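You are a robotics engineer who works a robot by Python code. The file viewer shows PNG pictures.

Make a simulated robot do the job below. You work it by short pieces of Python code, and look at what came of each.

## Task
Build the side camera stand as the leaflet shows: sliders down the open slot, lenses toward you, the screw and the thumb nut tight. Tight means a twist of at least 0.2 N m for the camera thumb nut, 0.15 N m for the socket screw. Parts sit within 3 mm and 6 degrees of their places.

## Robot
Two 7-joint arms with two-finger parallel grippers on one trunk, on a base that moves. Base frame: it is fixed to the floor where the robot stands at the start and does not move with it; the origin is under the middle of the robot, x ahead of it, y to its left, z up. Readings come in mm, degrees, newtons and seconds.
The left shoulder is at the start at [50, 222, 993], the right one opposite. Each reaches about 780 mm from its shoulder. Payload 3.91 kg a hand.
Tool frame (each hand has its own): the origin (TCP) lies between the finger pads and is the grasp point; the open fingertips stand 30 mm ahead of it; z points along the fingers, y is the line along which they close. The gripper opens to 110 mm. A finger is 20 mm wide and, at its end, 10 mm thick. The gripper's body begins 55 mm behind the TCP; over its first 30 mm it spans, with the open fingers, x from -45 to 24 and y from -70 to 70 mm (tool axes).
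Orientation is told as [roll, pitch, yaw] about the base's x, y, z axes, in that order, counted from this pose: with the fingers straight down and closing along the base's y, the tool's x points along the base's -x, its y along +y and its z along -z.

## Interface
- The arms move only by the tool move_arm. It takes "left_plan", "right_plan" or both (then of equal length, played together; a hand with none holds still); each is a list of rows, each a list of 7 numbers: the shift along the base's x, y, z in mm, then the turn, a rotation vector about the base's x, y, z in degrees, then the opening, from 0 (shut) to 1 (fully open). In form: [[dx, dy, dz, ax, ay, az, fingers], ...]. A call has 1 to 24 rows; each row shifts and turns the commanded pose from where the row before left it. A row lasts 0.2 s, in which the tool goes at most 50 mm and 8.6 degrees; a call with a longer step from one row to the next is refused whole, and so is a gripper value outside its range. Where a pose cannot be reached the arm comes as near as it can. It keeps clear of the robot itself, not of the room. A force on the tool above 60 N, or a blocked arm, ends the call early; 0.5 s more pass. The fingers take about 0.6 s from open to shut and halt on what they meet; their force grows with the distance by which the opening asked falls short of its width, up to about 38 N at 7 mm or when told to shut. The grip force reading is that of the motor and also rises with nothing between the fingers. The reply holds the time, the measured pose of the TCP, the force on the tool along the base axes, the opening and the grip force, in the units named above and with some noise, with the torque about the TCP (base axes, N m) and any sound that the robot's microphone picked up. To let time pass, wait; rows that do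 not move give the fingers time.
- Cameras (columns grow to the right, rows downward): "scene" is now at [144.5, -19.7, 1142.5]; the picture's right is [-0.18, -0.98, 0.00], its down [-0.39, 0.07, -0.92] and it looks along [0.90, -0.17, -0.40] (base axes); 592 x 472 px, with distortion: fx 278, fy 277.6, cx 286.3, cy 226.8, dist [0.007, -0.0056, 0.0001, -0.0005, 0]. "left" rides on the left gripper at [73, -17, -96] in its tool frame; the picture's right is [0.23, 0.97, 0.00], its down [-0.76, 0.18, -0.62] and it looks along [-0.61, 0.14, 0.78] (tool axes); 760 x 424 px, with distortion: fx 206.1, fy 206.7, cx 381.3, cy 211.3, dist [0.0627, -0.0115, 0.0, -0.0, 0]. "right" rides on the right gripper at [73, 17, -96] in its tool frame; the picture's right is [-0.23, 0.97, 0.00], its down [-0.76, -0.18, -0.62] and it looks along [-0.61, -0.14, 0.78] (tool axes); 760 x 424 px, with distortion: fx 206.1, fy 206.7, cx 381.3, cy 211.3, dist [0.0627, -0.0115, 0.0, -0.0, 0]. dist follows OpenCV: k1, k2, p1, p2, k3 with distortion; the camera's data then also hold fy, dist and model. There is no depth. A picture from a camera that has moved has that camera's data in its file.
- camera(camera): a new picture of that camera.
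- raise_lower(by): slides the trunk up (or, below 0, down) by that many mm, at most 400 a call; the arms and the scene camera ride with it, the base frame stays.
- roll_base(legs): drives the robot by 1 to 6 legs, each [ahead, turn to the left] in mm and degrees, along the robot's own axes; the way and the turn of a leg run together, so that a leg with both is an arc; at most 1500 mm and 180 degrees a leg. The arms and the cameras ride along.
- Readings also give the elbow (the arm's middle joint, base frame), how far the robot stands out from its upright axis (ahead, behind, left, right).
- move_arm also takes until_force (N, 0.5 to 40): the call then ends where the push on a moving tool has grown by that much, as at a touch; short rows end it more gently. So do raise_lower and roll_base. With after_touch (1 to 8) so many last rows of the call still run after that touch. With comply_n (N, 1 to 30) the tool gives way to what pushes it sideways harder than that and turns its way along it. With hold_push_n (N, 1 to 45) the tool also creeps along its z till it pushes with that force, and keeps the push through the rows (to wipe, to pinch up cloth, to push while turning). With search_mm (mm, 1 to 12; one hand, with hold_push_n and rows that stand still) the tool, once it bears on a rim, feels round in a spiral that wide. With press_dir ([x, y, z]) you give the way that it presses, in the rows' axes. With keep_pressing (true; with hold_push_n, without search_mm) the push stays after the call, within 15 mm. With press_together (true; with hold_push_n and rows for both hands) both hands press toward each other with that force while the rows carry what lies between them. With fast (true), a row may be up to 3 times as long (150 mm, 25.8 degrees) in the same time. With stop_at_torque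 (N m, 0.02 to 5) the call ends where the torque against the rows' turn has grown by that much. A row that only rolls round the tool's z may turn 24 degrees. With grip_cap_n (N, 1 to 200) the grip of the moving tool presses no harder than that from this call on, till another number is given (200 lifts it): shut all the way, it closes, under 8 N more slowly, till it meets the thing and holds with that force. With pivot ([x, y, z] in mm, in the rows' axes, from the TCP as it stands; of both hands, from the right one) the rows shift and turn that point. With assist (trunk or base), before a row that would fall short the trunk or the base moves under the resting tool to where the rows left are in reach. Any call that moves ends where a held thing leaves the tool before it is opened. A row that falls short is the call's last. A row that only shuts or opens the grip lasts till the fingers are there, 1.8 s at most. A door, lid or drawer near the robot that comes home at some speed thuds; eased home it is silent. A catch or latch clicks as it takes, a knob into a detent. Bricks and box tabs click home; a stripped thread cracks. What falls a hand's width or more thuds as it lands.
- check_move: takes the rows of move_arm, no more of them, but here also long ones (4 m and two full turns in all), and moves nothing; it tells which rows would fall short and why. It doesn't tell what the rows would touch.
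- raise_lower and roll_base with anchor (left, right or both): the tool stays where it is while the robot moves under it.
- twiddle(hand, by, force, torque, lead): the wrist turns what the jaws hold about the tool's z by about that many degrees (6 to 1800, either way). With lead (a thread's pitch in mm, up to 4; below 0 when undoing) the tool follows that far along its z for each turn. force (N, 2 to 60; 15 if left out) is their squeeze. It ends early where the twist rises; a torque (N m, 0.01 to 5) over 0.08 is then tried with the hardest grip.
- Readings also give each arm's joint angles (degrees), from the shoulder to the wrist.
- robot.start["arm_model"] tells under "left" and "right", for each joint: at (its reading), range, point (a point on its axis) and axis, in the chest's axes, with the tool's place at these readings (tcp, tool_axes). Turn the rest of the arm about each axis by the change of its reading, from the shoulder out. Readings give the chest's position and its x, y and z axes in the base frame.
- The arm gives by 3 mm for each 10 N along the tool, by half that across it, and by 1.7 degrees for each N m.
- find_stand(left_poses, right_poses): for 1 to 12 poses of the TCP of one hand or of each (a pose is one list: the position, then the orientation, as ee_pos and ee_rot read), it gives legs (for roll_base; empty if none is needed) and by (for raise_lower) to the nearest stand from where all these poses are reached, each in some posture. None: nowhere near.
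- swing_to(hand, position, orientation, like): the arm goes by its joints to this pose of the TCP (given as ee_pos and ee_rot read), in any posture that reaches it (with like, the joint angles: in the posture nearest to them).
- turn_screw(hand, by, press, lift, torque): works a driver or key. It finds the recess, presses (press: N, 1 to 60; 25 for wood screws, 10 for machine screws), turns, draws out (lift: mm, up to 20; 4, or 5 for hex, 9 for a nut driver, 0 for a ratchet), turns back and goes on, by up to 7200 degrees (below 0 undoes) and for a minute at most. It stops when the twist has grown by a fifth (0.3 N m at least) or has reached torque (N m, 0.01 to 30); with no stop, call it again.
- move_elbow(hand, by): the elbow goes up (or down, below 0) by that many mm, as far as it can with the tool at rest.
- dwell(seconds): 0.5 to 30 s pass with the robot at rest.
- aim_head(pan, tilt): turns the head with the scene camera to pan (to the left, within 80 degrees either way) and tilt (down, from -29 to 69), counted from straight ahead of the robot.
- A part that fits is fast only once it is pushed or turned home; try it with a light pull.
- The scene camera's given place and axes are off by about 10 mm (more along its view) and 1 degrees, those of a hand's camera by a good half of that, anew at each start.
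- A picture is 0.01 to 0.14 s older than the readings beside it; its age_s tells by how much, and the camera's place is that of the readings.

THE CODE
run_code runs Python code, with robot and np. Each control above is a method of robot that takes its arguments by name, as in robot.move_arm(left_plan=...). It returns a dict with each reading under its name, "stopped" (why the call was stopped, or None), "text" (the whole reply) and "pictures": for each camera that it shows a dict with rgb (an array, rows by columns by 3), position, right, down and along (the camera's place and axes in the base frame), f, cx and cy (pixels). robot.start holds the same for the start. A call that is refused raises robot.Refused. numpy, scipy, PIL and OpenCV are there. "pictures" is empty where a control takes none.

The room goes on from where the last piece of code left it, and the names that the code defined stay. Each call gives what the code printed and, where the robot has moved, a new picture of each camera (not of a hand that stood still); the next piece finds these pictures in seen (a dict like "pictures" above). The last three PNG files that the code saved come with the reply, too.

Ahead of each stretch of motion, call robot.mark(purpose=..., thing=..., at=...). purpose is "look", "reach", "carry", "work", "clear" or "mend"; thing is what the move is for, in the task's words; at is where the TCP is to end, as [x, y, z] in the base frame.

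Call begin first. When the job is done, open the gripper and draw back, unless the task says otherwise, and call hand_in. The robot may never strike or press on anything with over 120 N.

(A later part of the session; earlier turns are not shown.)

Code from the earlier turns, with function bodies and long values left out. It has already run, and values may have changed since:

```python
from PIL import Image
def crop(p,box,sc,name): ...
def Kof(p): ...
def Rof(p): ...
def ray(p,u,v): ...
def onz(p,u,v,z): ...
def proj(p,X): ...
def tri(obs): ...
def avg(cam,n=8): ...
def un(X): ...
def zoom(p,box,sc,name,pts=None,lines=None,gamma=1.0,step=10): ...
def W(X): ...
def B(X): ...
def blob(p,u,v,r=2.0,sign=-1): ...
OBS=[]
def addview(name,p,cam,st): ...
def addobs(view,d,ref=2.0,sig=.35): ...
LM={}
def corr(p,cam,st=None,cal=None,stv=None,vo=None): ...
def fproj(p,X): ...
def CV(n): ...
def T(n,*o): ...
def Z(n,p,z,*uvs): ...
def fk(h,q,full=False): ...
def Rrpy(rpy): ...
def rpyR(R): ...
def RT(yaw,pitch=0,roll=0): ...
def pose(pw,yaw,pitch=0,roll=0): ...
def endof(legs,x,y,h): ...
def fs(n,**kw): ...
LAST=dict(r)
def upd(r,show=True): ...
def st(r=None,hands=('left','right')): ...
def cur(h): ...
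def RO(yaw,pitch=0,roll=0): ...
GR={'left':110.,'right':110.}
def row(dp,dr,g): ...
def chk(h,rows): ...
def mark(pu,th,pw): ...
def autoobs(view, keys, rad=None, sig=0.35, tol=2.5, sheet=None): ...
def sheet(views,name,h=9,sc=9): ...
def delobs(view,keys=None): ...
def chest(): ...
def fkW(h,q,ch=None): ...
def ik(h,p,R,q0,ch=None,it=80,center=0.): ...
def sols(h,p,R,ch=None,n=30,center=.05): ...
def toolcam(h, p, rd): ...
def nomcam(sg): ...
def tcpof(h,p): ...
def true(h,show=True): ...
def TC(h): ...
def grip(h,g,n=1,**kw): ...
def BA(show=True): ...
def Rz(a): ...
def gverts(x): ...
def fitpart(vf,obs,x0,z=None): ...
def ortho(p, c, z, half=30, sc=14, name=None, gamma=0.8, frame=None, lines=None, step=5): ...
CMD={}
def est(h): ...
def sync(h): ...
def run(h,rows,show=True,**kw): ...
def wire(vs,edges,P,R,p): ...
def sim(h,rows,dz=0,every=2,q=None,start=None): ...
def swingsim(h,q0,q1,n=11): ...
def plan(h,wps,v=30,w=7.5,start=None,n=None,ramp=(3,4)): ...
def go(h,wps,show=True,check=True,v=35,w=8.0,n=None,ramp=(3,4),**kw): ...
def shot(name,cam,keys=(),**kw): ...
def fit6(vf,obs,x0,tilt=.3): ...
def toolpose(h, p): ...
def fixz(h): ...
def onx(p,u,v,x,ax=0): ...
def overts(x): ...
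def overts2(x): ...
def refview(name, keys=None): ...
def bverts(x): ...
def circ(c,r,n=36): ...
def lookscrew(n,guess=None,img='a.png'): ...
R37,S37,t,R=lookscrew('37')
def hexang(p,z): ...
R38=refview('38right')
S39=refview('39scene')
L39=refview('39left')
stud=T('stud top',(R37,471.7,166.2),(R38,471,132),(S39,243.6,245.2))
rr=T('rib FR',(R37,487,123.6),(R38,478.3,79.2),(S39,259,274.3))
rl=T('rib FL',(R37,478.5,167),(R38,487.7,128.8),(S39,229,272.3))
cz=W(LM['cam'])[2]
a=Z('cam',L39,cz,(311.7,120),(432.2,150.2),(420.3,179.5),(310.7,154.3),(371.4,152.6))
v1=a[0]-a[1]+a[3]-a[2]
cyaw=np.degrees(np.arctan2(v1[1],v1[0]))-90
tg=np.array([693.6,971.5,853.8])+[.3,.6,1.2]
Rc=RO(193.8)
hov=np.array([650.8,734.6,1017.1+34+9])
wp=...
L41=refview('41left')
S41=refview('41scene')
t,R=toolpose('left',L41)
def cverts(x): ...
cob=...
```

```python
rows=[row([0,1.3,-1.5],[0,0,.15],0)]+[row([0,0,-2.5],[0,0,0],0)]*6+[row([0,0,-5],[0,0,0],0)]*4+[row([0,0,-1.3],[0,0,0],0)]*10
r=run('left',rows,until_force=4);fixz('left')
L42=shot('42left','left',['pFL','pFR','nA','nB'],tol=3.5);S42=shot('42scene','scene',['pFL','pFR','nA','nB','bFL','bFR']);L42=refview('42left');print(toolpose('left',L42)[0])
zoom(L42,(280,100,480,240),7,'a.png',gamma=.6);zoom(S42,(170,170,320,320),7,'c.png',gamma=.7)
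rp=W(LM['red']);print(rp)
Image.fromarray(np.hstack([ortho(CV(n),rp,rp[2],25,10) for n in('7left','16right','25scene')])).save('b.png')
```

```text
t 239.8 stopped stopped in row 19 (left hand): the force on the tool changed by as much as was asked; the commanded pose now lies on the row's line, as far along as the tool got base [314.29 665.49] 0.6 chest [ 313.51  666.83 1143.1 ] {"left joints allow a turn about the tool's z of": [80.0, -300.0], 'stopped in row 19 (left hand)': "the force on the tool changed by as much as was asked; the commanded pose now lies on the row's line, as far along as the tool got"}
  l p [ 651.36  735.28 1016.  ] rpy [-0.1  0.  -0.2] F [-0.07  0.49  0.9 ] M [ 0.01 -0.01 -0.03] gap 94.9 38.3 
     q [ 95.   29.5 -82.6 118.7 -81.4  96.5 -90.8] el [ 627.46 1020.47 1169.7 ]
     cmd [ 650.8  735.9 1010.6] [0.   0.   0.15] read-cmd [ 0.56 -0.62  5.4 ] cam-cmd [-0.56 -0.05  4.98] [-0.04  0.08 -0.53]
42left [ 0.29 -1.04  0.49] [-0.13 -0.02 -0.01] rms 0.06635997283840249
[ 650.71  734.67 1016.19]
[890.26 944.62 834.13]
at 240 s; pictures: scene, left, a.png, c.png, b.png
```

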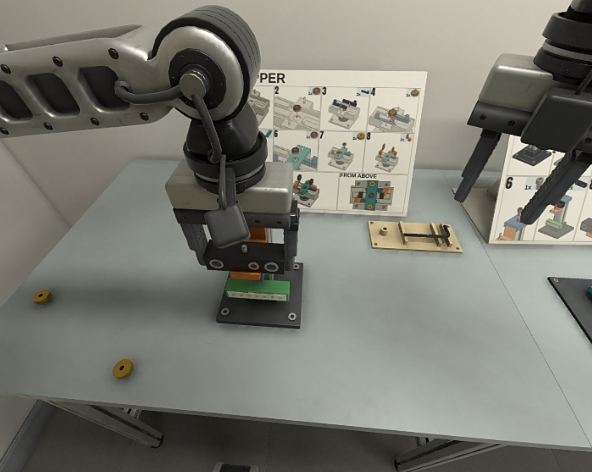

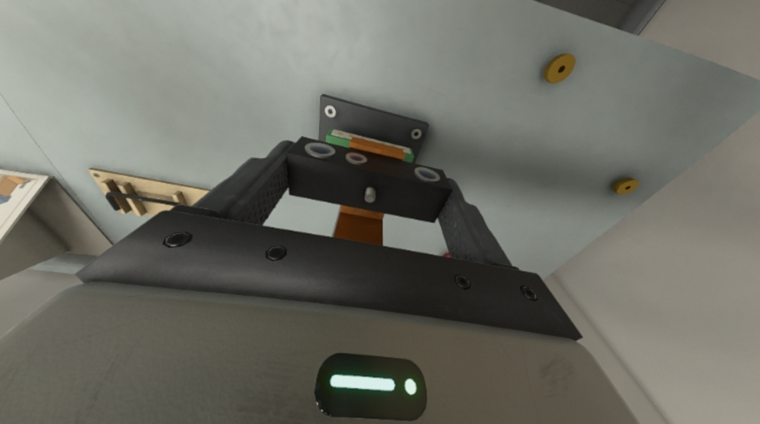

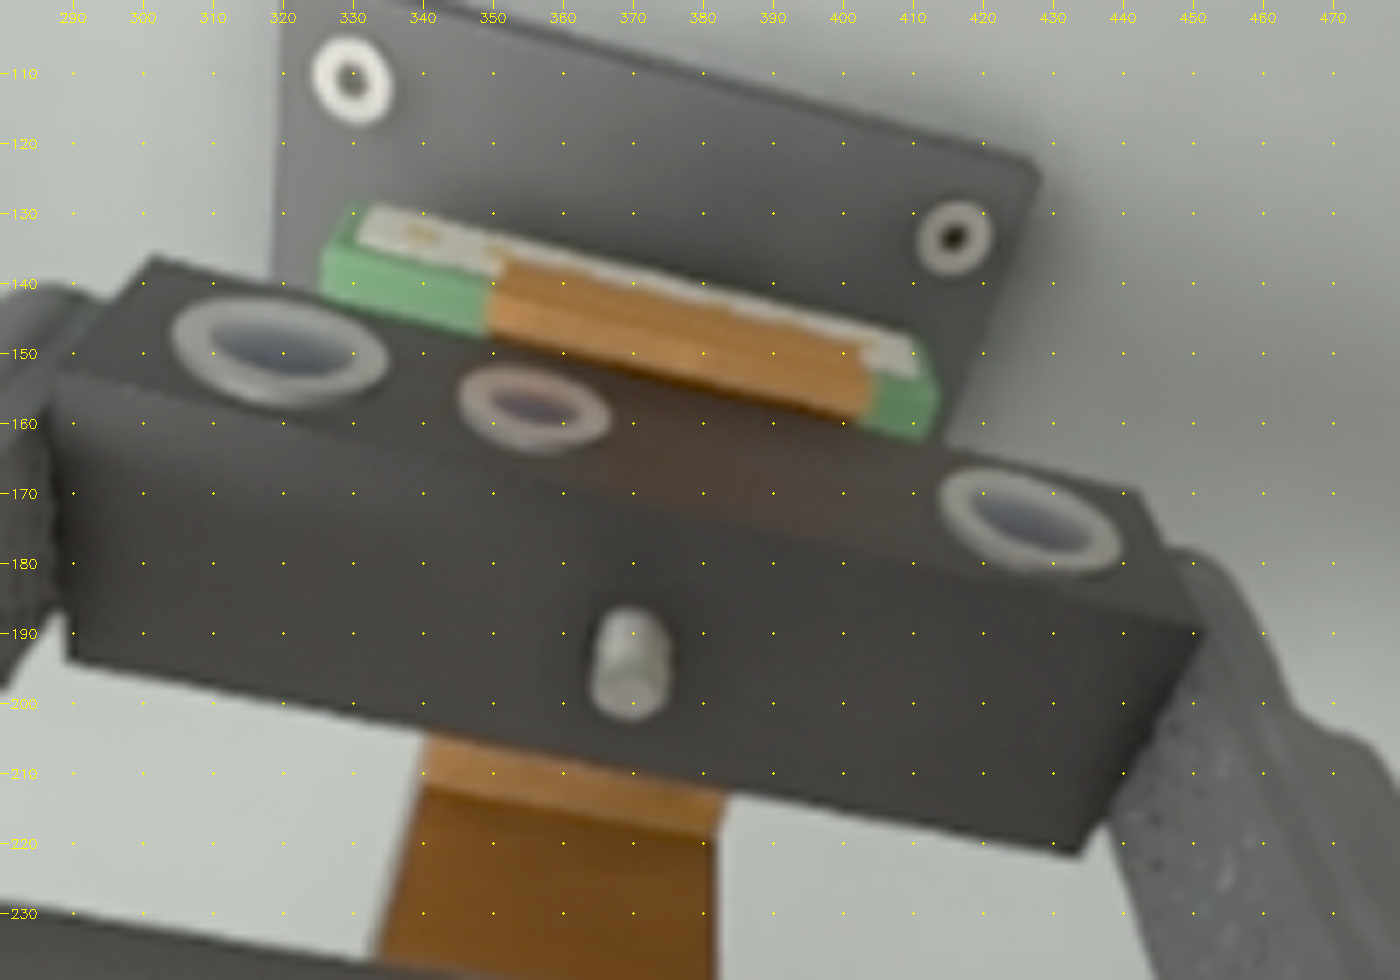

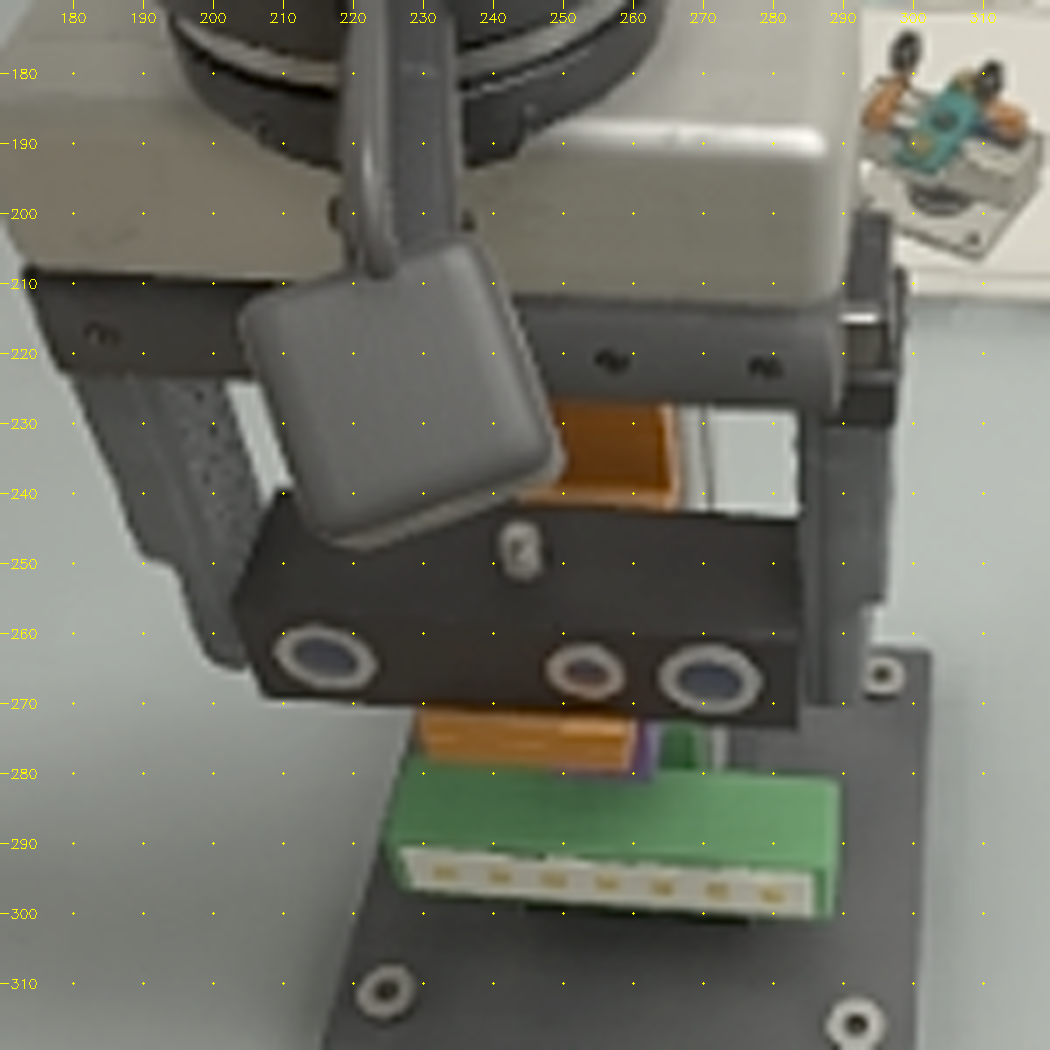

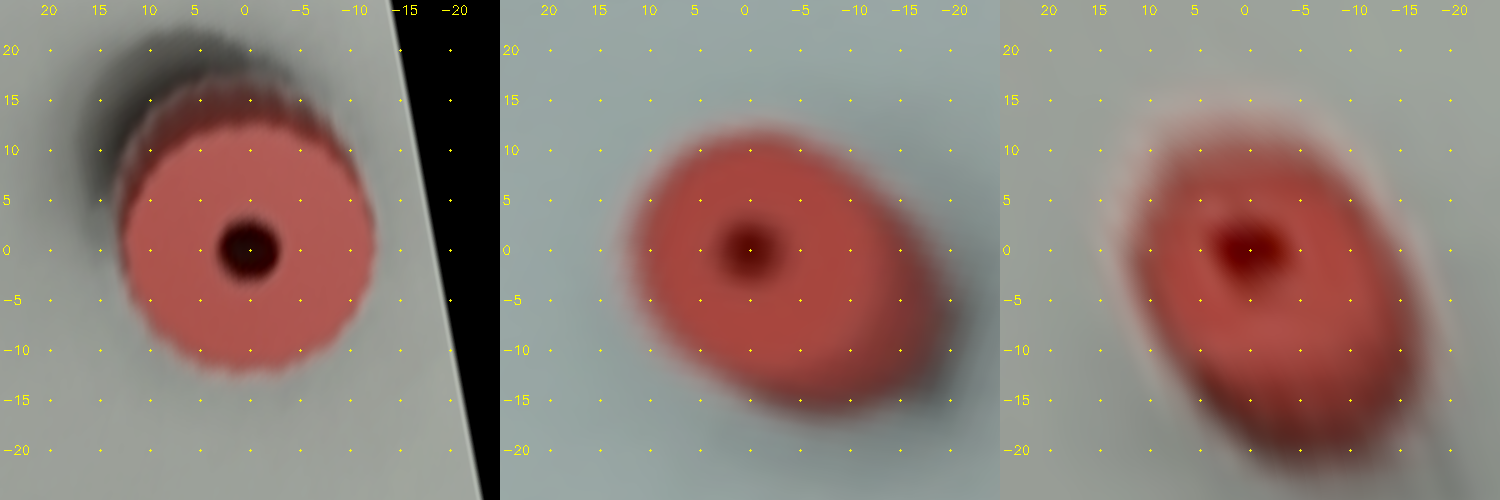

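```python
mark("clear","black camera",[651,736,1065])
r=grip('left',110,show=False)
Rn=RO(125);tg=rp+[0,0,19.6];pre=tg+[0,.5,32]
mark("reach","red thumb nut",tg)
wp=[([650.8,736,1050],None,110,16),([660,760,1080],RO(6),100,25),([830,900,1010],RO(95),60,38),(pre+[-6,-3,30],Rn,48,30),(pre,Rn,46,14)]
r=go('left',wp,ramp=(2,3))
L43=shot('43left','left',['red','pBL','pBR','nB'],tol=4);sheet(['43left'],'b.png',h=12,sc=7)
S43=shot('43scene','scene',['pFL','pFR','pBR','nA','nB','bFL','bFR'])
zoom(L43,(320,110,440,220),8,'a.png');zoom(S43,(190,175,310,310),8,'c.png',gamma=.7)
```

```text
every row is in reach
t 245.3 stopped None base [314.29 665.49] 0.6 chest [ 313.58  666.9  1142.9 ] {"left joints allow a turn about the tool's z of": [140.0, -200.0]}
  l p [890.69 944.14 884.3 ] rpy [  0.    0.  124.9] F [ 0.36 -0.92 -0.2 ] M [ 0.04 -0.01  0.01] gap 46.9 0.0 
     q [ 84.4  32.7 -93.8  55.8 -90.1  81.7 -32.5] el [ 618.61 1034.85 1115.1 ]
     cmd [890.26 945.12 885.73] [  0.   0. 125.] read-cmd [ 0.43 -0.98 -1.43] cam-cmd [ 0.67 -0.71 -1.16] [-0.08 -0.06 -0.27]
at 245 s; pictures: scene, left, b.png, a.png, c.png
```

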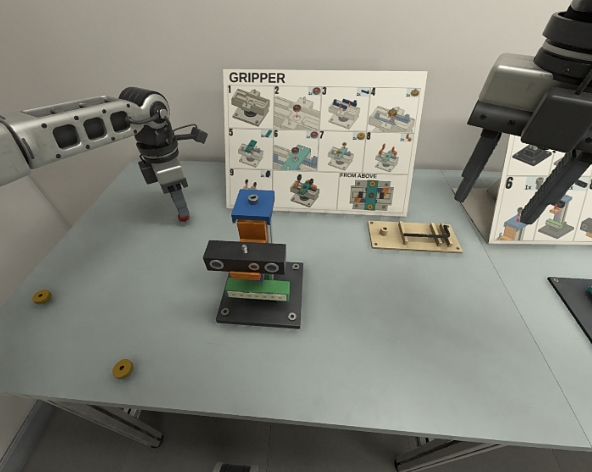

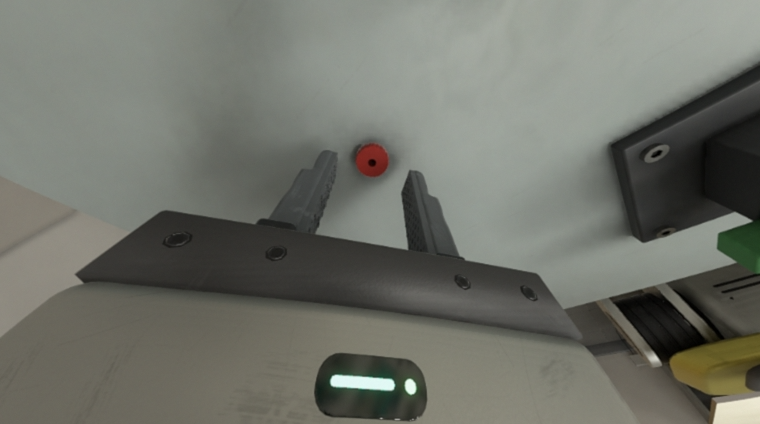

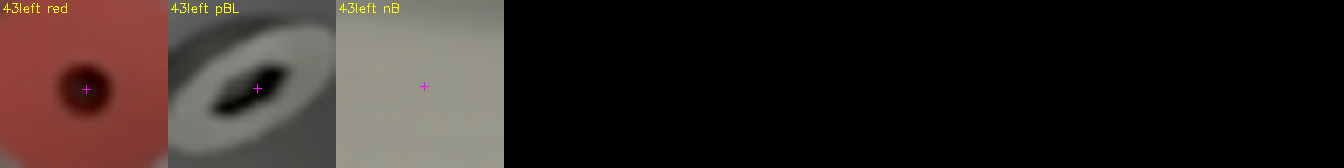

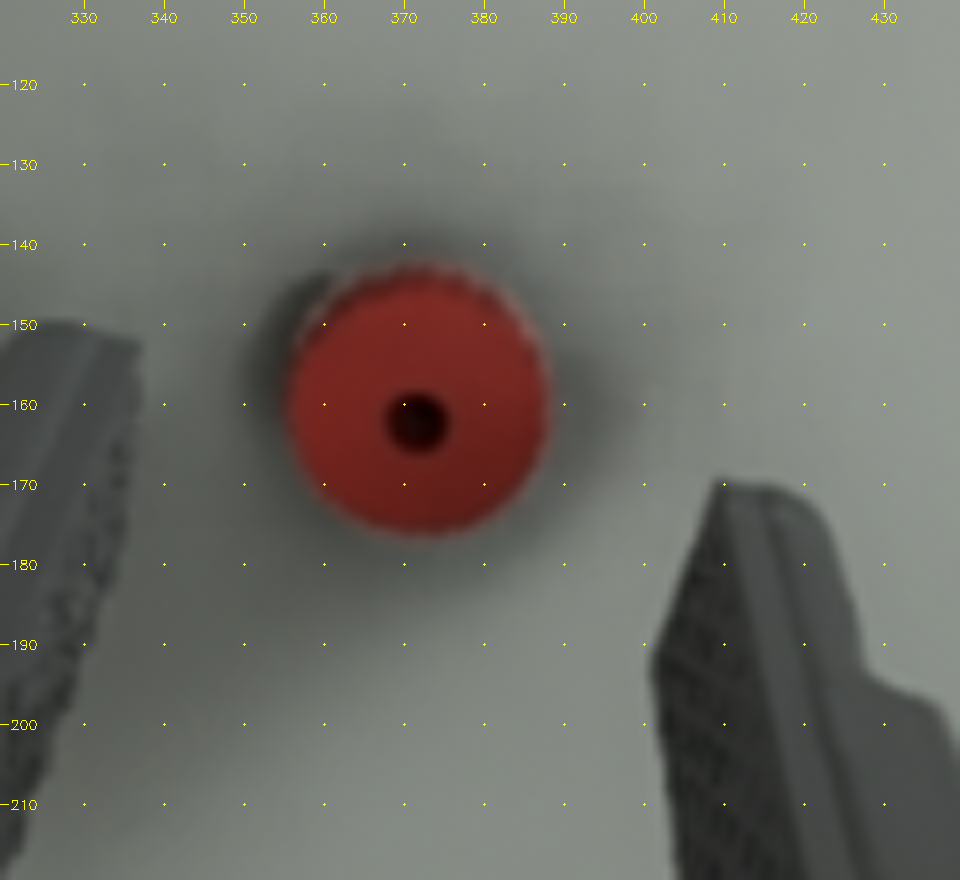

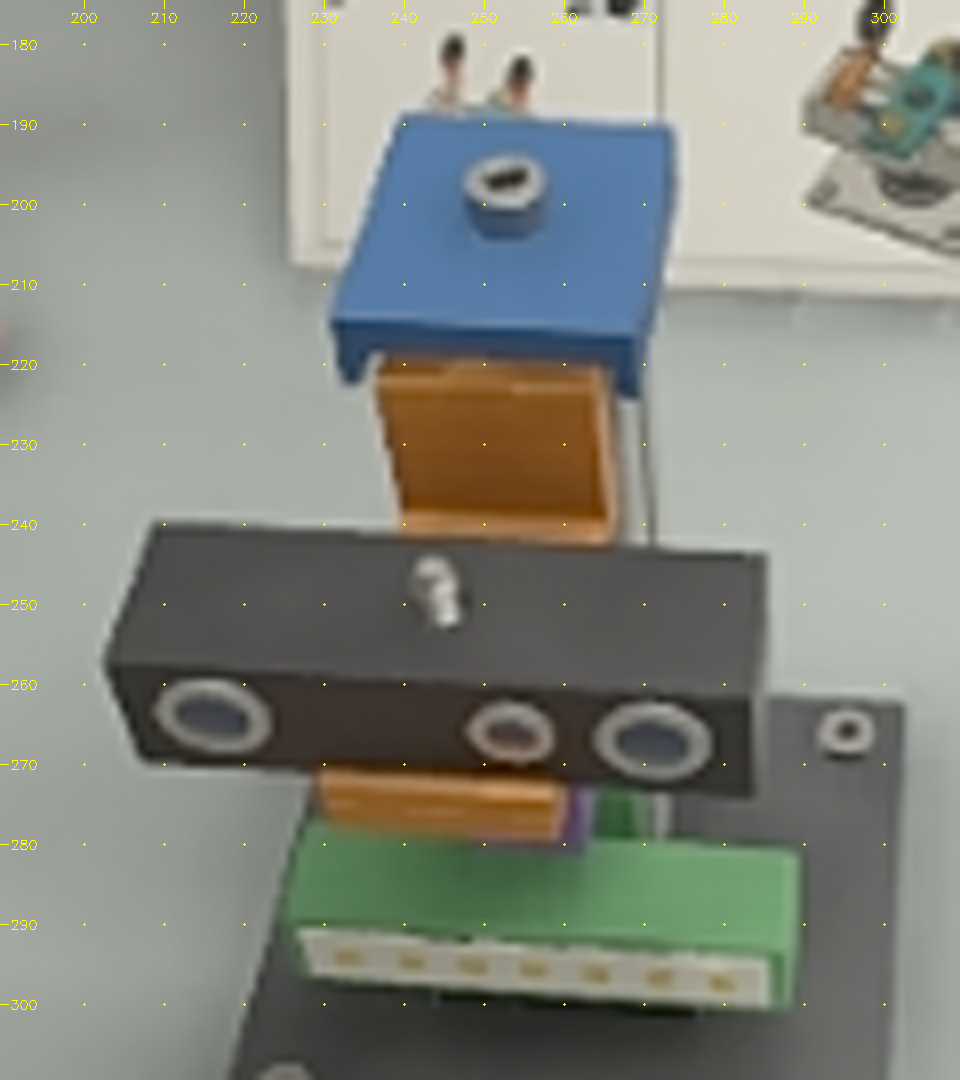

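```python
delobs('43left');q=TC('left');print(np.array([onz(q,*uv,30) for uv in [(409.3,169),(400.7,193),(337.5,152.5)]]))
t,R=est('left');nt=onz(q,*blob(L43,371.7,162.3,5.5),t[2]-rp[2]);print('nut in tool',nt)
d=R@(nt-[0,0,19.4]);print(d)
r=go('left',[(CMD['left'][0]+d,None,36)],v=9,ramp=(2,3))
L44=shot('44left','left');t,R=est('left');u,v=fproj(q,np.array([0,0,19.4]))[0];uv=blob(L44,u,v,6.5);nt=onz(q,*uv,t[2]-rp[2]);print('nut in tool',nt)
zoom(L44,(325,135,420,225),9,'a.png',pts=[(u,v),uv])
```

```text
[[ 10.35  24.85  30.  ]
 [ -9.64  25.01  30.  ]
 [ 10.03 -23.79  30.  ]]
nut in tool [-0.64  0.37 50.3 ]
[ -0.66   0.29 -30.91]
every row is in reach
t 246.7 stopped None base [314.29 665.49] 0.6 chest [ 313.58  666.9  1142.9 ] {"left joints allow a turn about the tool's z of": [130.0, -200.0]}
  l p [891.05 943.5  854.7 ] rpy [  0.1   0.  125. ] F [-0.63 -0.64 -0.6 ] M [-0.02  0.01  0.03] gap 36.1 0.0 
     q [ 81.2  31.6 -94.2  53.7 -90.8  78.5 -33.3] el [ 619.99 1027.29 1102.2 ]
     cmd [889.6  945.41 854.83] [  0.   0. 125.] read-cmd [ 1.44 -1.9  -0.13] cam-cmd [-0.46 -1.9  -0.76] [-0.05  0.11 -0.33]
nut in tool [-0.43 -0.31 20.25]
at 247 s; pictures: scene, left, a.png
```

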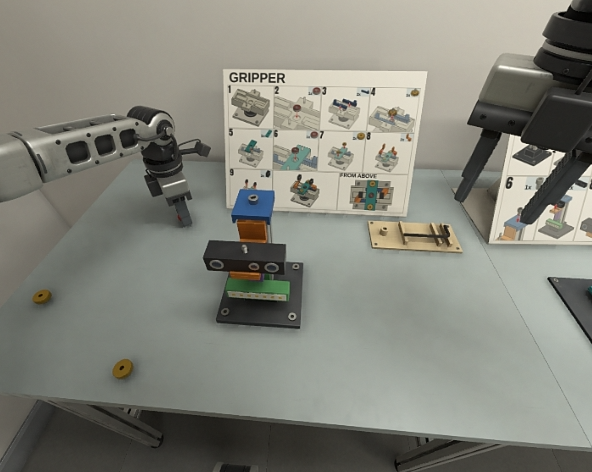

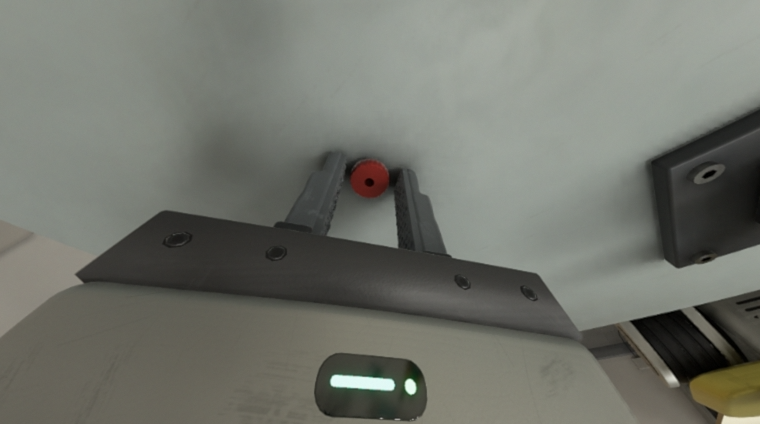

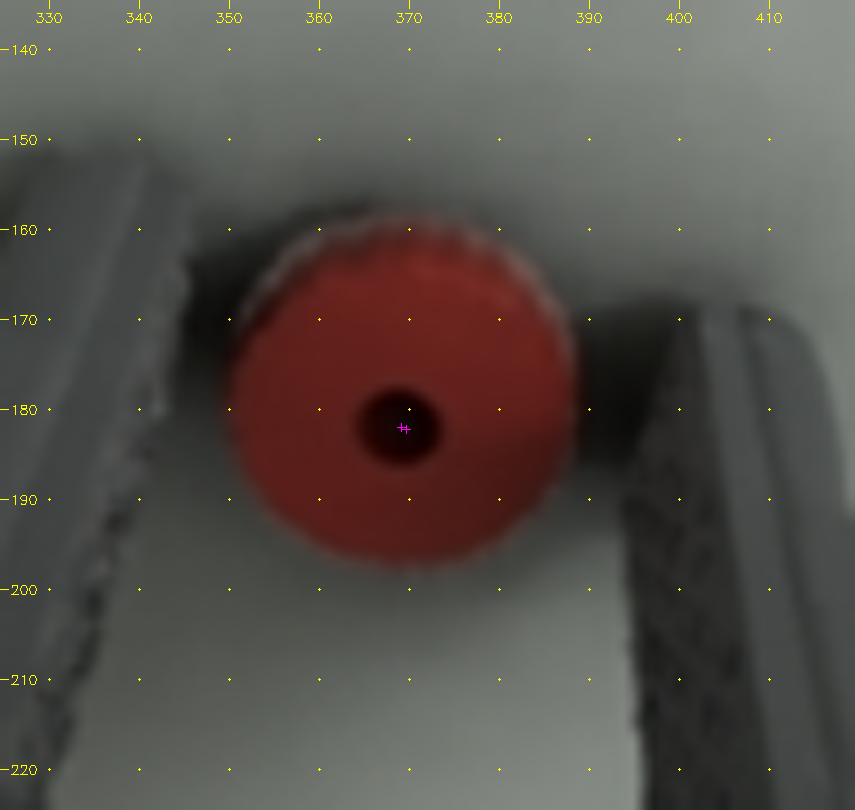

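```python
r=grip('left',0)
assert 21<LAST['left_finger_gap']<27
hov=np.array([650.6,735.4,1060])
mark("carry","red thumb nut",[650.8,734.5,1050])
r=go('left',[(CMD['left'][0]+[0,0,22],None,0,12),([800,890,1030],RO(152),0,35),([662,775,1088],RO(186),0,35),(hov+[0,8,16],RO(190),0,20),(hov,None,0,10)],ramp=(2,3))
L45=shot('45left','left',['pBL','pFL','nA','nB','pBR'],tol=3.5);sheet(['45left'],'b.png',h=12,sc=7)
S45=shot('45scene','scene',['pFL','pFR','pBR','nA','nB','bFL','bFR'])
Image.fromarray(np.hstack([zoom(L45,(315,115,425,225),7,None,gamma=.7),zoom(S45,(207,200,277,270),11,None,gamma=.7)])).save('a.png')
```

```text
t 247.2 stopped None base [314.29 665.49] 0.6 chest [ 313.58  666.9  1142.9 ] {'left_mean force': [-0.18, 0.01, 0.11], 'right_mean force': [0.15, -0.01, 0.03], "left joints allow a turn about the tool's z of": [130.0, -200.0]}
  l p [891.05 943.5  854.6 ] rpy [  0.1   0.  125. ] F [-0.43  0.28  0.1 ] M [-0.01  0.01  0.03] gap 24.1 37.7 
     q [ 81.2  31.6 -94.2  53.7 -90.8  78.5 -33.3] el [ 619.99 1027.29 1102.2 ]
     cmd [889.6  945.41 854.83] [  0.   0. 125.] read-cmd [ 1.44 -1.9  -0.23] cam-cmd [-0.53 -1.96 -0.85] [-0.04  0.11 -0.33]
every row is in reach
t 251.2 stopped None base [314.29 665.49] 0.6 chest [ 313.58  666.9  1143.2 ] {"left joints allow a turn about the tool's z of": [270.0, -80.0]}
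  l p [ 651.29  735.35 1057.9 ] rpy [   0.2    0.  -170.1] F [-0.07  0.49 -0.2 ] M [ 0.04  0.02 -0.01] gap 24.1 37.7 
     q [108.1  29.7 -87.9 116.4 -70.9  92.7  96.7] el [ 614.8  1020.19 1230.3 ]
     cmd [ 650.6  735.4 1060. ] [   0.    0. -170.] read-cmd [ 0.69 -0.05 -2.1 ] cam-cmd [-0.54 -0.51 -0.39] [-0.2  -0.08 -0.3 ]
at 251 s; pictures: scene, left, b.png, a.png
```

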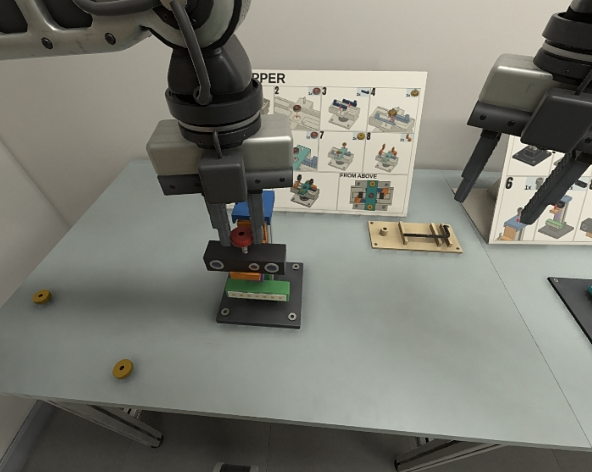

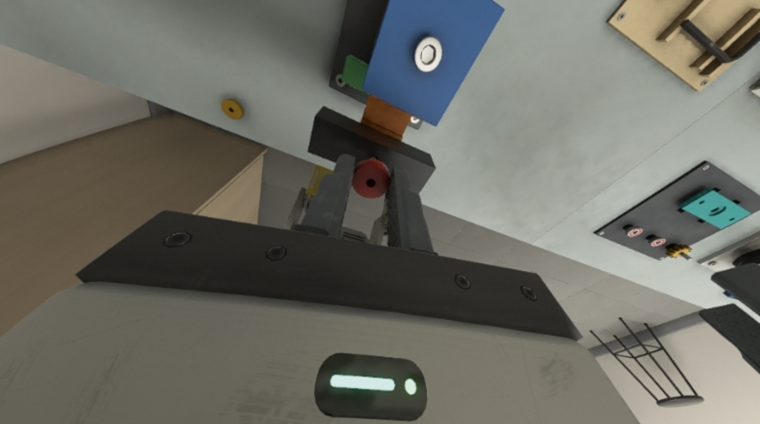

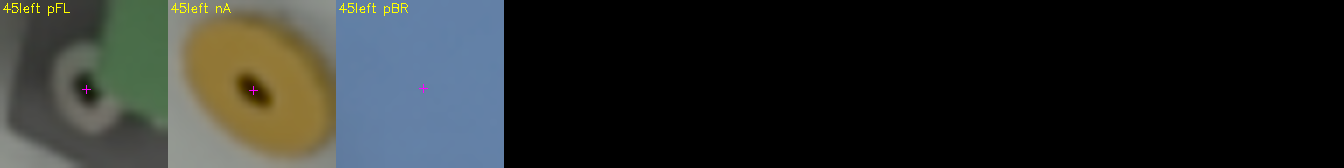

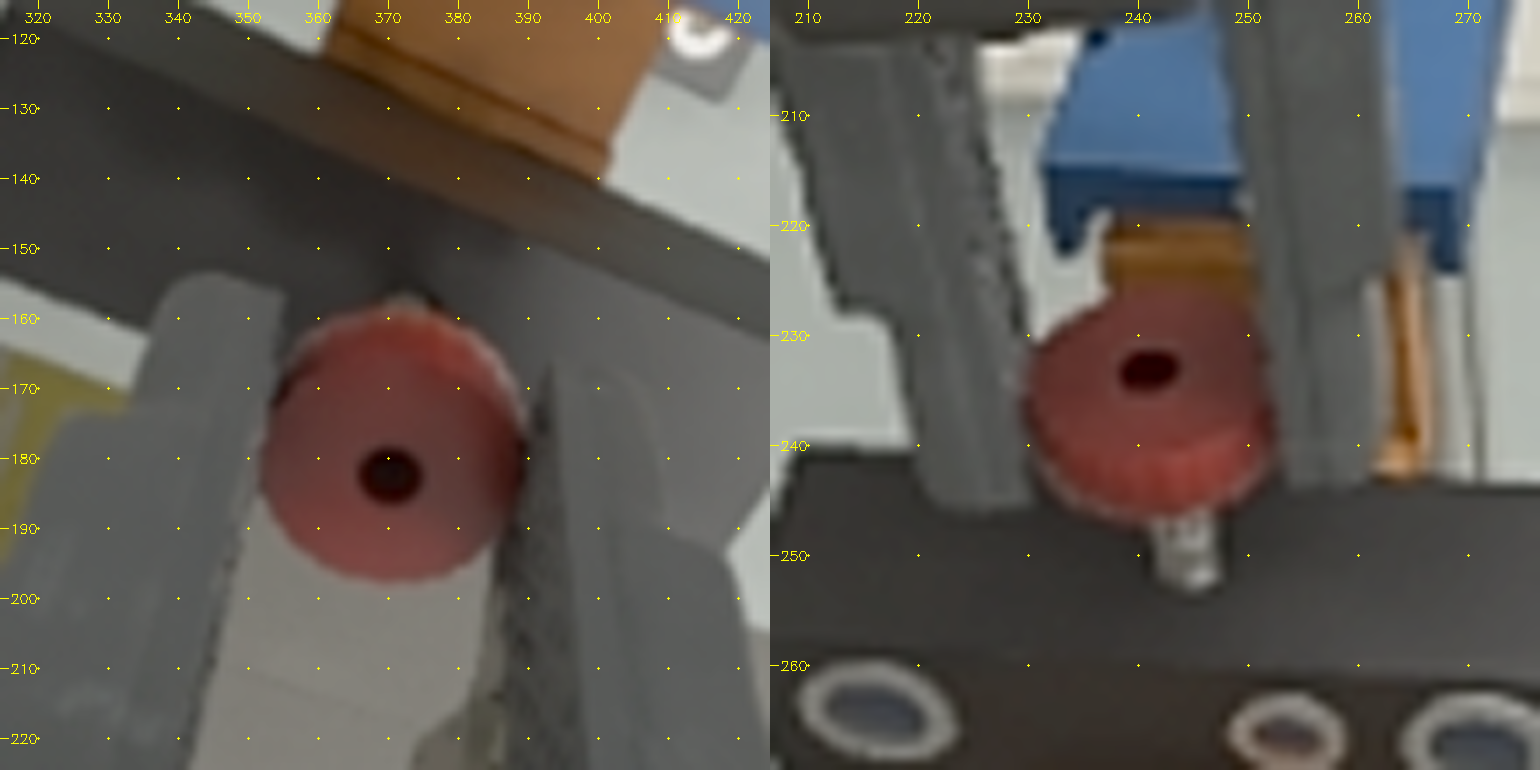

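```python
delobs('45left',['pBR']);autoobs('45left',['bFL','bFR','be1','be2'],tol=3)
LM['shead']=B([720.75,734.03,1032.9]);zoom(L45,(400,25,460,85),12,'b.png',pts=fproj(L45,LM['shead']),lines=[fproj(L45,B(circ(W(LM['shead']),6.2)))])
L45=refview('45left');S45=refview('45scene');S43=refview('43scene')
t,R=toolpose('left',L45);print(t,rpyR(R))
h1=blob(L45,370.3,182.3,6.5);h2=blob(S45,240.9,233.1,4);nt=T('nut',(L45,*h1),(S45,*h2));print('in tool',R.T@(nt-t),'by z',W(onz(L45,*h1,t[2]-20.2)),W(onz(S45,*h2,t[2]-20.2)))
print('stud now',W(onz(S43,243.6,245.7,1017.1)),W(onz(L42,369.5,199.2,1017.1)),'before',stud,W(onz(S39,243.6,245.2,1017.1)))
cs=[circ(stud,2.2),circ(stud-[0,0,1],3),circ(stud-[0,0,8.6],3)]
Image.fromarray(np.hstack([zoom(p,(229,232,259,262),16,None,gamma=.7,lines=[fproj(p,B(c)) for c in cs]) for p in(S39,S43,S45)])).save('a.png')
```

```text
45left [-0.26  0.05  0.16] [ 0.02 -0.06  0.02] rms 0.12952131794316676
45scene [-0.06  0.15 -0.01] [-0.01  0.01 -0.01] rms 0.03581571734400193
43scene [ 0.05  0.14 -0.17] [-0.01  0.01  0.  ] rms 0.035643005361477194
[ 649.86  735.02 1059.71] [   0.16    0.08 -170.29]
nut [ 649.09  734.54 1039.03] [0.27 0.27]
in tool [-0.87  0.29 20.68] by z [ 649.45  734.36 1039.51] [ 648.56  734.64 1039.51]
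stud now [ 649.41  734.45 1017.1 ] [ 649.75  735.36 1017.1 ] before [ 650.96  734.58 1017.12] [ 651.22  734.95 1017.1 ]
at 251 s; pictures: b.png, a.png
```

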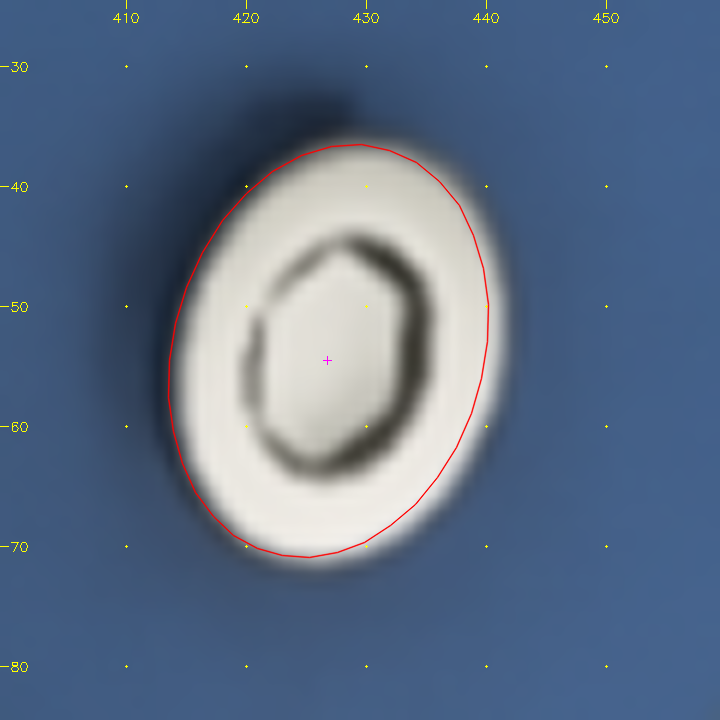

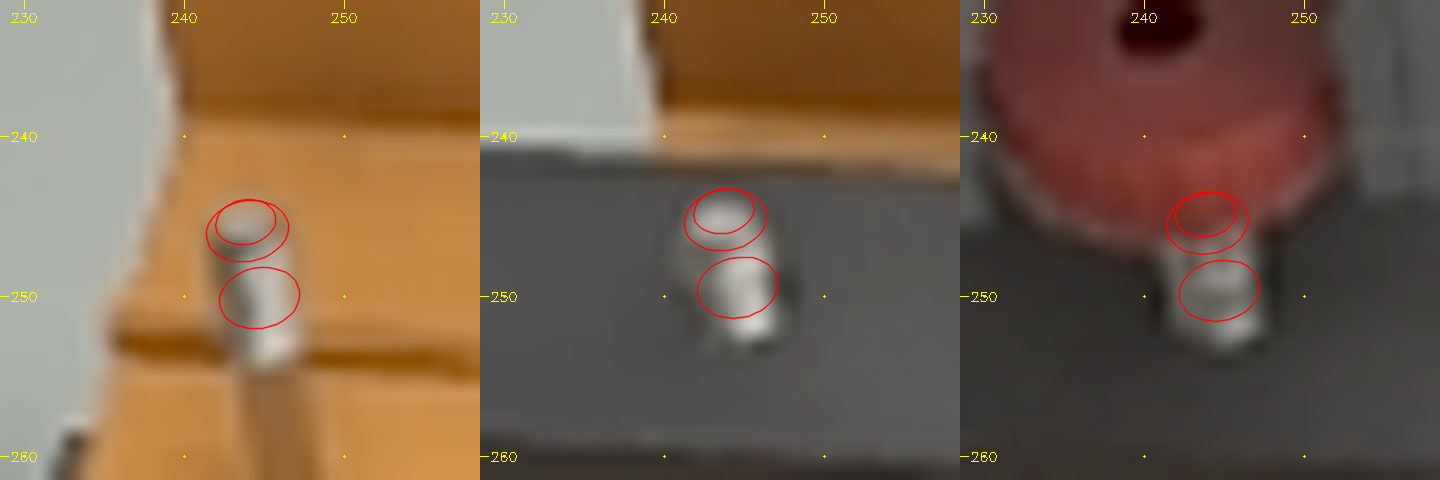

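```python
rows=[row([.7,0,-1.5],[0,0,0],0)]+[row([0,0,-1.5],[0,0,0],0)]*3+[row([0,0,-1],[0,0,0],0)]*8
r=run('left',rows,until_force=3);fixz('left')
def looknut(n,img='a.png'):
    Ln=shot(n+'left','left',['nA','nB','bFL','bFR'],tol=3);Sn=shot(n+'scene','scene',['pFL','pFR','nA','nB','bFL','bFR'])
    Ln=refview(n+'left') if sum(o[0]==n+'left' for o in OBS)>1 else Ln;Sn=refview(n+'scene');t,R=toolpose('left',Ln);print('tool',t,rpyR(R))
    delobs(n+'left');delobs(n+'scene')
    Image.fromarray(np.hstack([zoom(Ln,(315,115,425,225),7,None,gamma=.7),zoom(Sn,(207,212,277,282),11,None,gamma=.7)])).save(img)
    return Ln,Sn,t,R
L46,S46,t,R=looknut('46')
u,v=fproj(S46,B(t+R@[-.8,.3,20.6]))[0];h1=blob(L46,370.3,182.3,6.5);h2=blob(S46,u,v,4);nt=T('nut',(L46,*h1),(S46,*h2));print(h1)
```

```text
t 253.9 stopped None base [314.29 665.49] 0.6 chest [ 313.37  666.83 1143.3 ] {"left joints allow a turn about the tool's z of": [270.0, -120.0]}
  l p [ 651.5   735.56 1046.6 ] rpy [   0.3    0.2 -170.1] F [ 0.07 -0.49  2.8 ] M [ 0.04 -0.04  0.01] gap 24.1 37.2 
     q [106.8  29.8 -89.  117.1 -72.9  91.5  97. ] el [ 617.76 1021.06 1221.  ]
     cmd [ 651.3  735.4 1046. ] [   0.    0. -170.] read-cmd [0.2  0.16 0.6 ] cam-cmd [ 0.34 -0.86  1.04] [-0.12 -0.27 -0.19]
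46left [-0.32  0.2  -0.22] [ 0.03  0.07 -0.03] rms 0.06333416925302766
46scene [-0.03  0.12 -0.08] [-0.01  0.01 -0.01] rms 0.03457986612510313
tool [ 651.19  734.73 1046.91] [   0.18    0.17 -170.22]
nut [ 650.31  734.05 1026.09] [0.1 0.1]
(np.float64(370.2776779906311), np.float64(182.56457455582066))
at 254 s; pictures: scene, left, a.png
```

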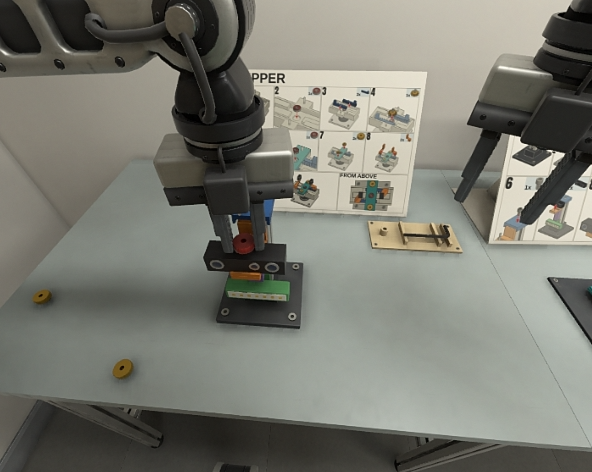

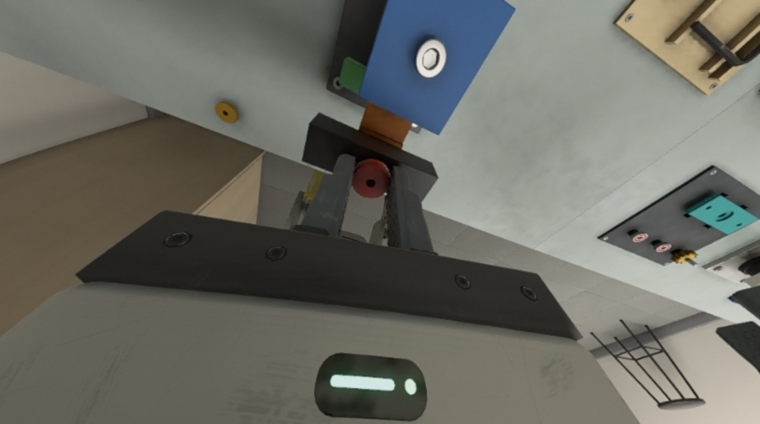

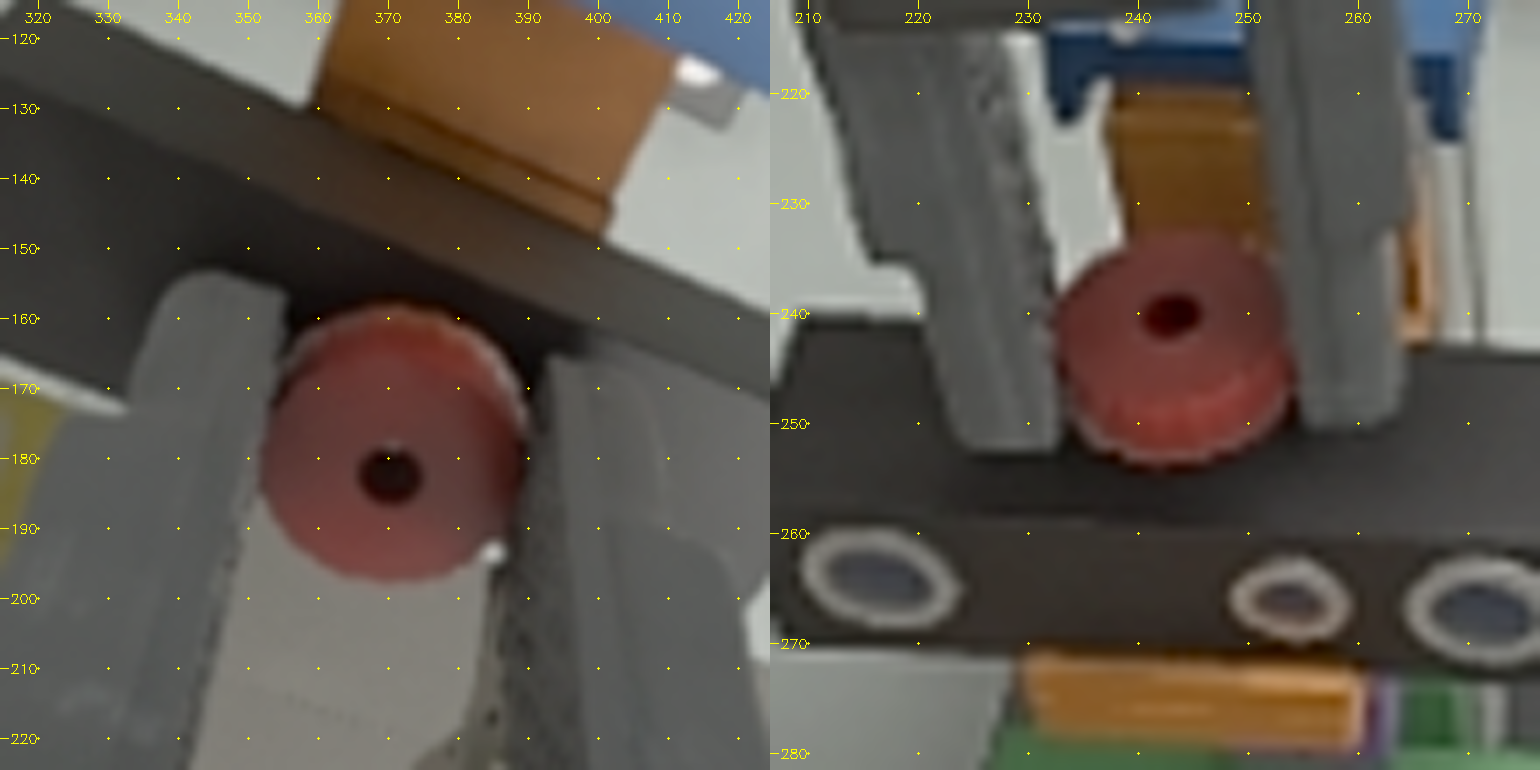

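```python
mark("work","red thumb nut (turn on)",[650.5,734.5,1043])
r=run('left',[row([0,0,0],[0,0,-8],0)]+[row([0,0,0],[0,0,-15],0)]*13+[row([0,0,0],[0,0,-7],0)],hold_push_n=3.5,pivot=B([-.6,-.4,-25]).tolist());sync('left')
L47,S47,t,R=looknut('47')
```

```text
t 257.3 stopped None base [314.29 665.49] 0.6 chest [ 312.94  666.96 1143.3 ] {"left joints allow a turn about the tool's z of": [60.0, -330.0]}
  l p [ 649.32  734.63 1045.6 ] rpy [  0.   -0.1 -20.1] F [-4.04  1.32  4.6 ] M [0.04 0.01 0.04] gap 24.1 37.6 
     q [  91.    27.2  -72.4  117.2  -80.8  105.6 -109.3] el [ 635.36 1010.68 1154.6 ]
     cmd [ 651.3   735.4  1046.82] [  0.   0. -20.] read-cmd [-1.98 -0.77 -1.22] cam-cmd [-1.43 -1.86 -0.32] [-0.04 -0.07 -0.26]
skip 47left bFR
47left [ 0.11  0.13 -0.08] [-0.   -0.02  0.06] rms 0.023092429948939248
47scene [ 0.06  0.13 -0.1 ] [-0.01  0.01 -0.01] rms 0.04811507196734807
tool [ 650.02  733.77 1046.44] [  0.01  -0.09 -20.2 ]
at 257 s; pictures: scene, left, a.png
```

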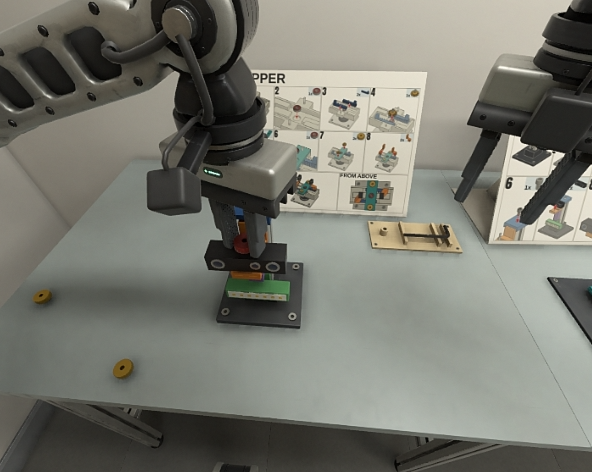

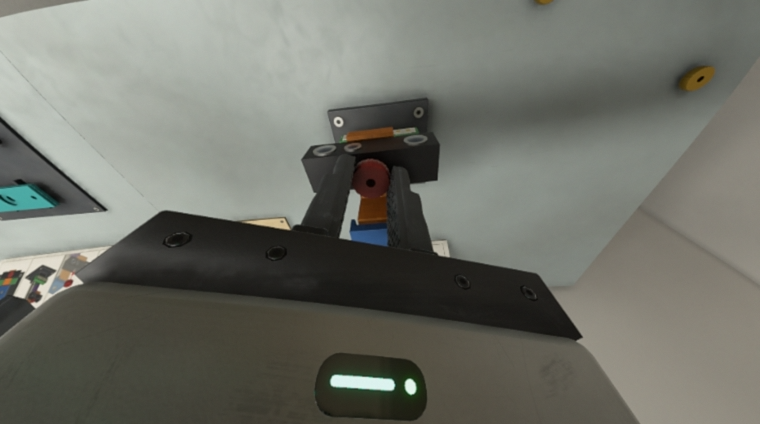

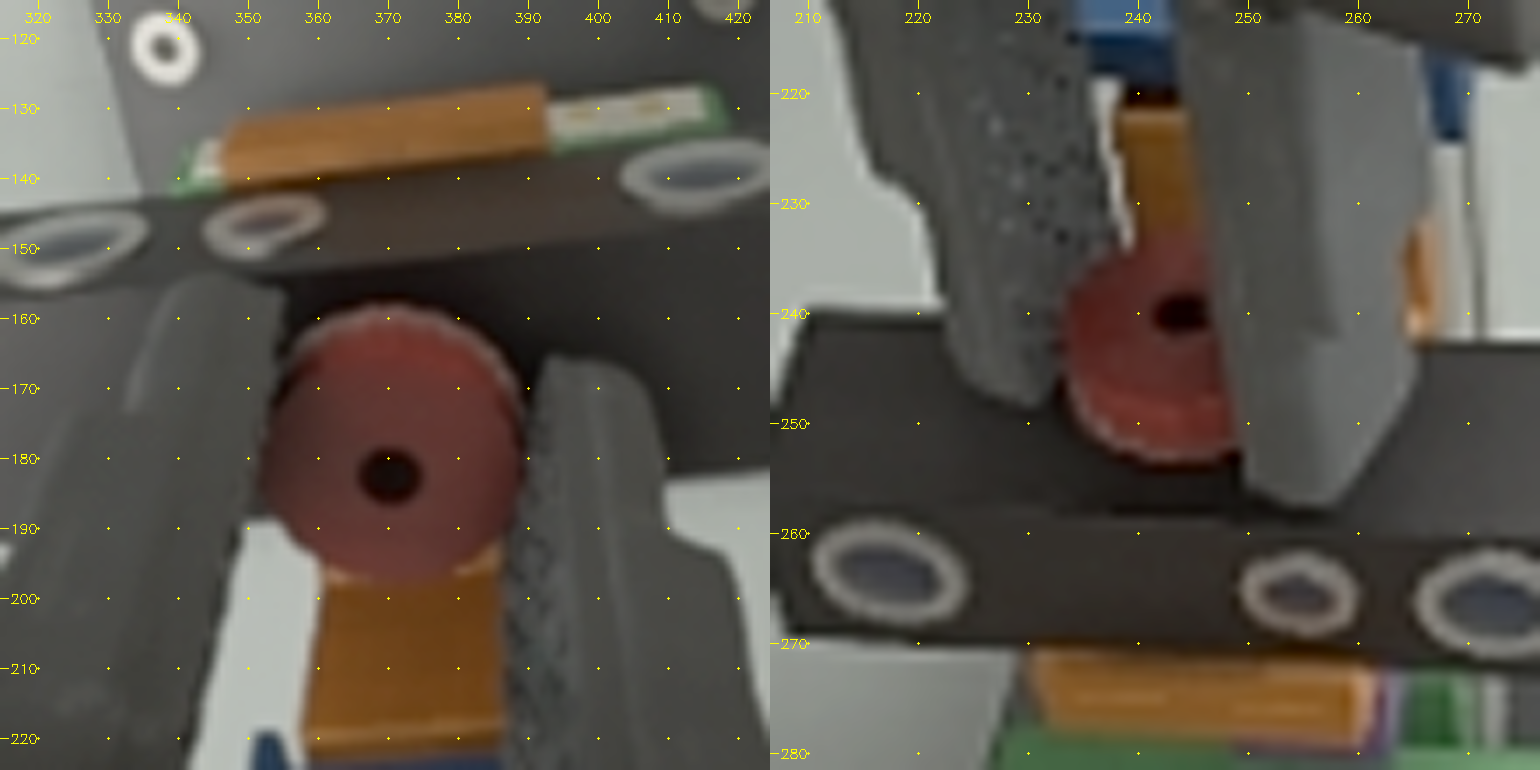

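```python
r=robot.twiddle(hand='left',by=720,force=15,torque=0.08,lead=1.0);upd(r,False);st(r,('left',));GR['left']=r['left_finger_gap']
L48,S48,t,R=looknut('48')
h1=blob(L48,370.3,182.3,6.5);u,v=fproj(S48,B([650.3,734.3,1024]))[0];h2=blob(S48,u,v,4);nt=T('nut',(L48,*h1),(S48,*h2));print(h1,h2,R.T@(nt-t))
```

```text
t 286.2 stopped None base [314.29 665.49] 0.6 chest [ 313.58  666.9  1143.2 ] {'left_mean force': [-0.04, -0.05, 0.01], 'right_mean force': [-0.15, 0.3, -0.23], 'fingers rolled': 720.0, 'strokes': 5}
  l p [ 650.1   733.29 1045.7 ] rpy [  1.1  -0.2 -20.7] F [ 0.07 -0.49 -0.1 ] M [-0.01  0.01  0.03] gap 38.7 0.1 
     q [  85.1   24.6  -66.1  117.2  -84.5  112.3 -108.7] el [ 641.15  997.49 1126.5 ]
skip 48left bFL
skip 48left bFR
48scene [-0.06  0.19  0.  ] [-0.01  0.01 -0.01] rms 0.029887286321350178
tool [ 650.02  732.94 1045.35] [  1.03  -0.33 -20.83]
nut [ 649.46  733.96 1023.2 ] [0.44 0.44]
(np.float64(371.0185154923126), np.float64(178.24512057042142)) (np.float64(243.67871942951317), np.float64(242.13295198330636)) [ 1.01  0.36 22.16]
at 286 s; pictures: scene, left, a.png
```

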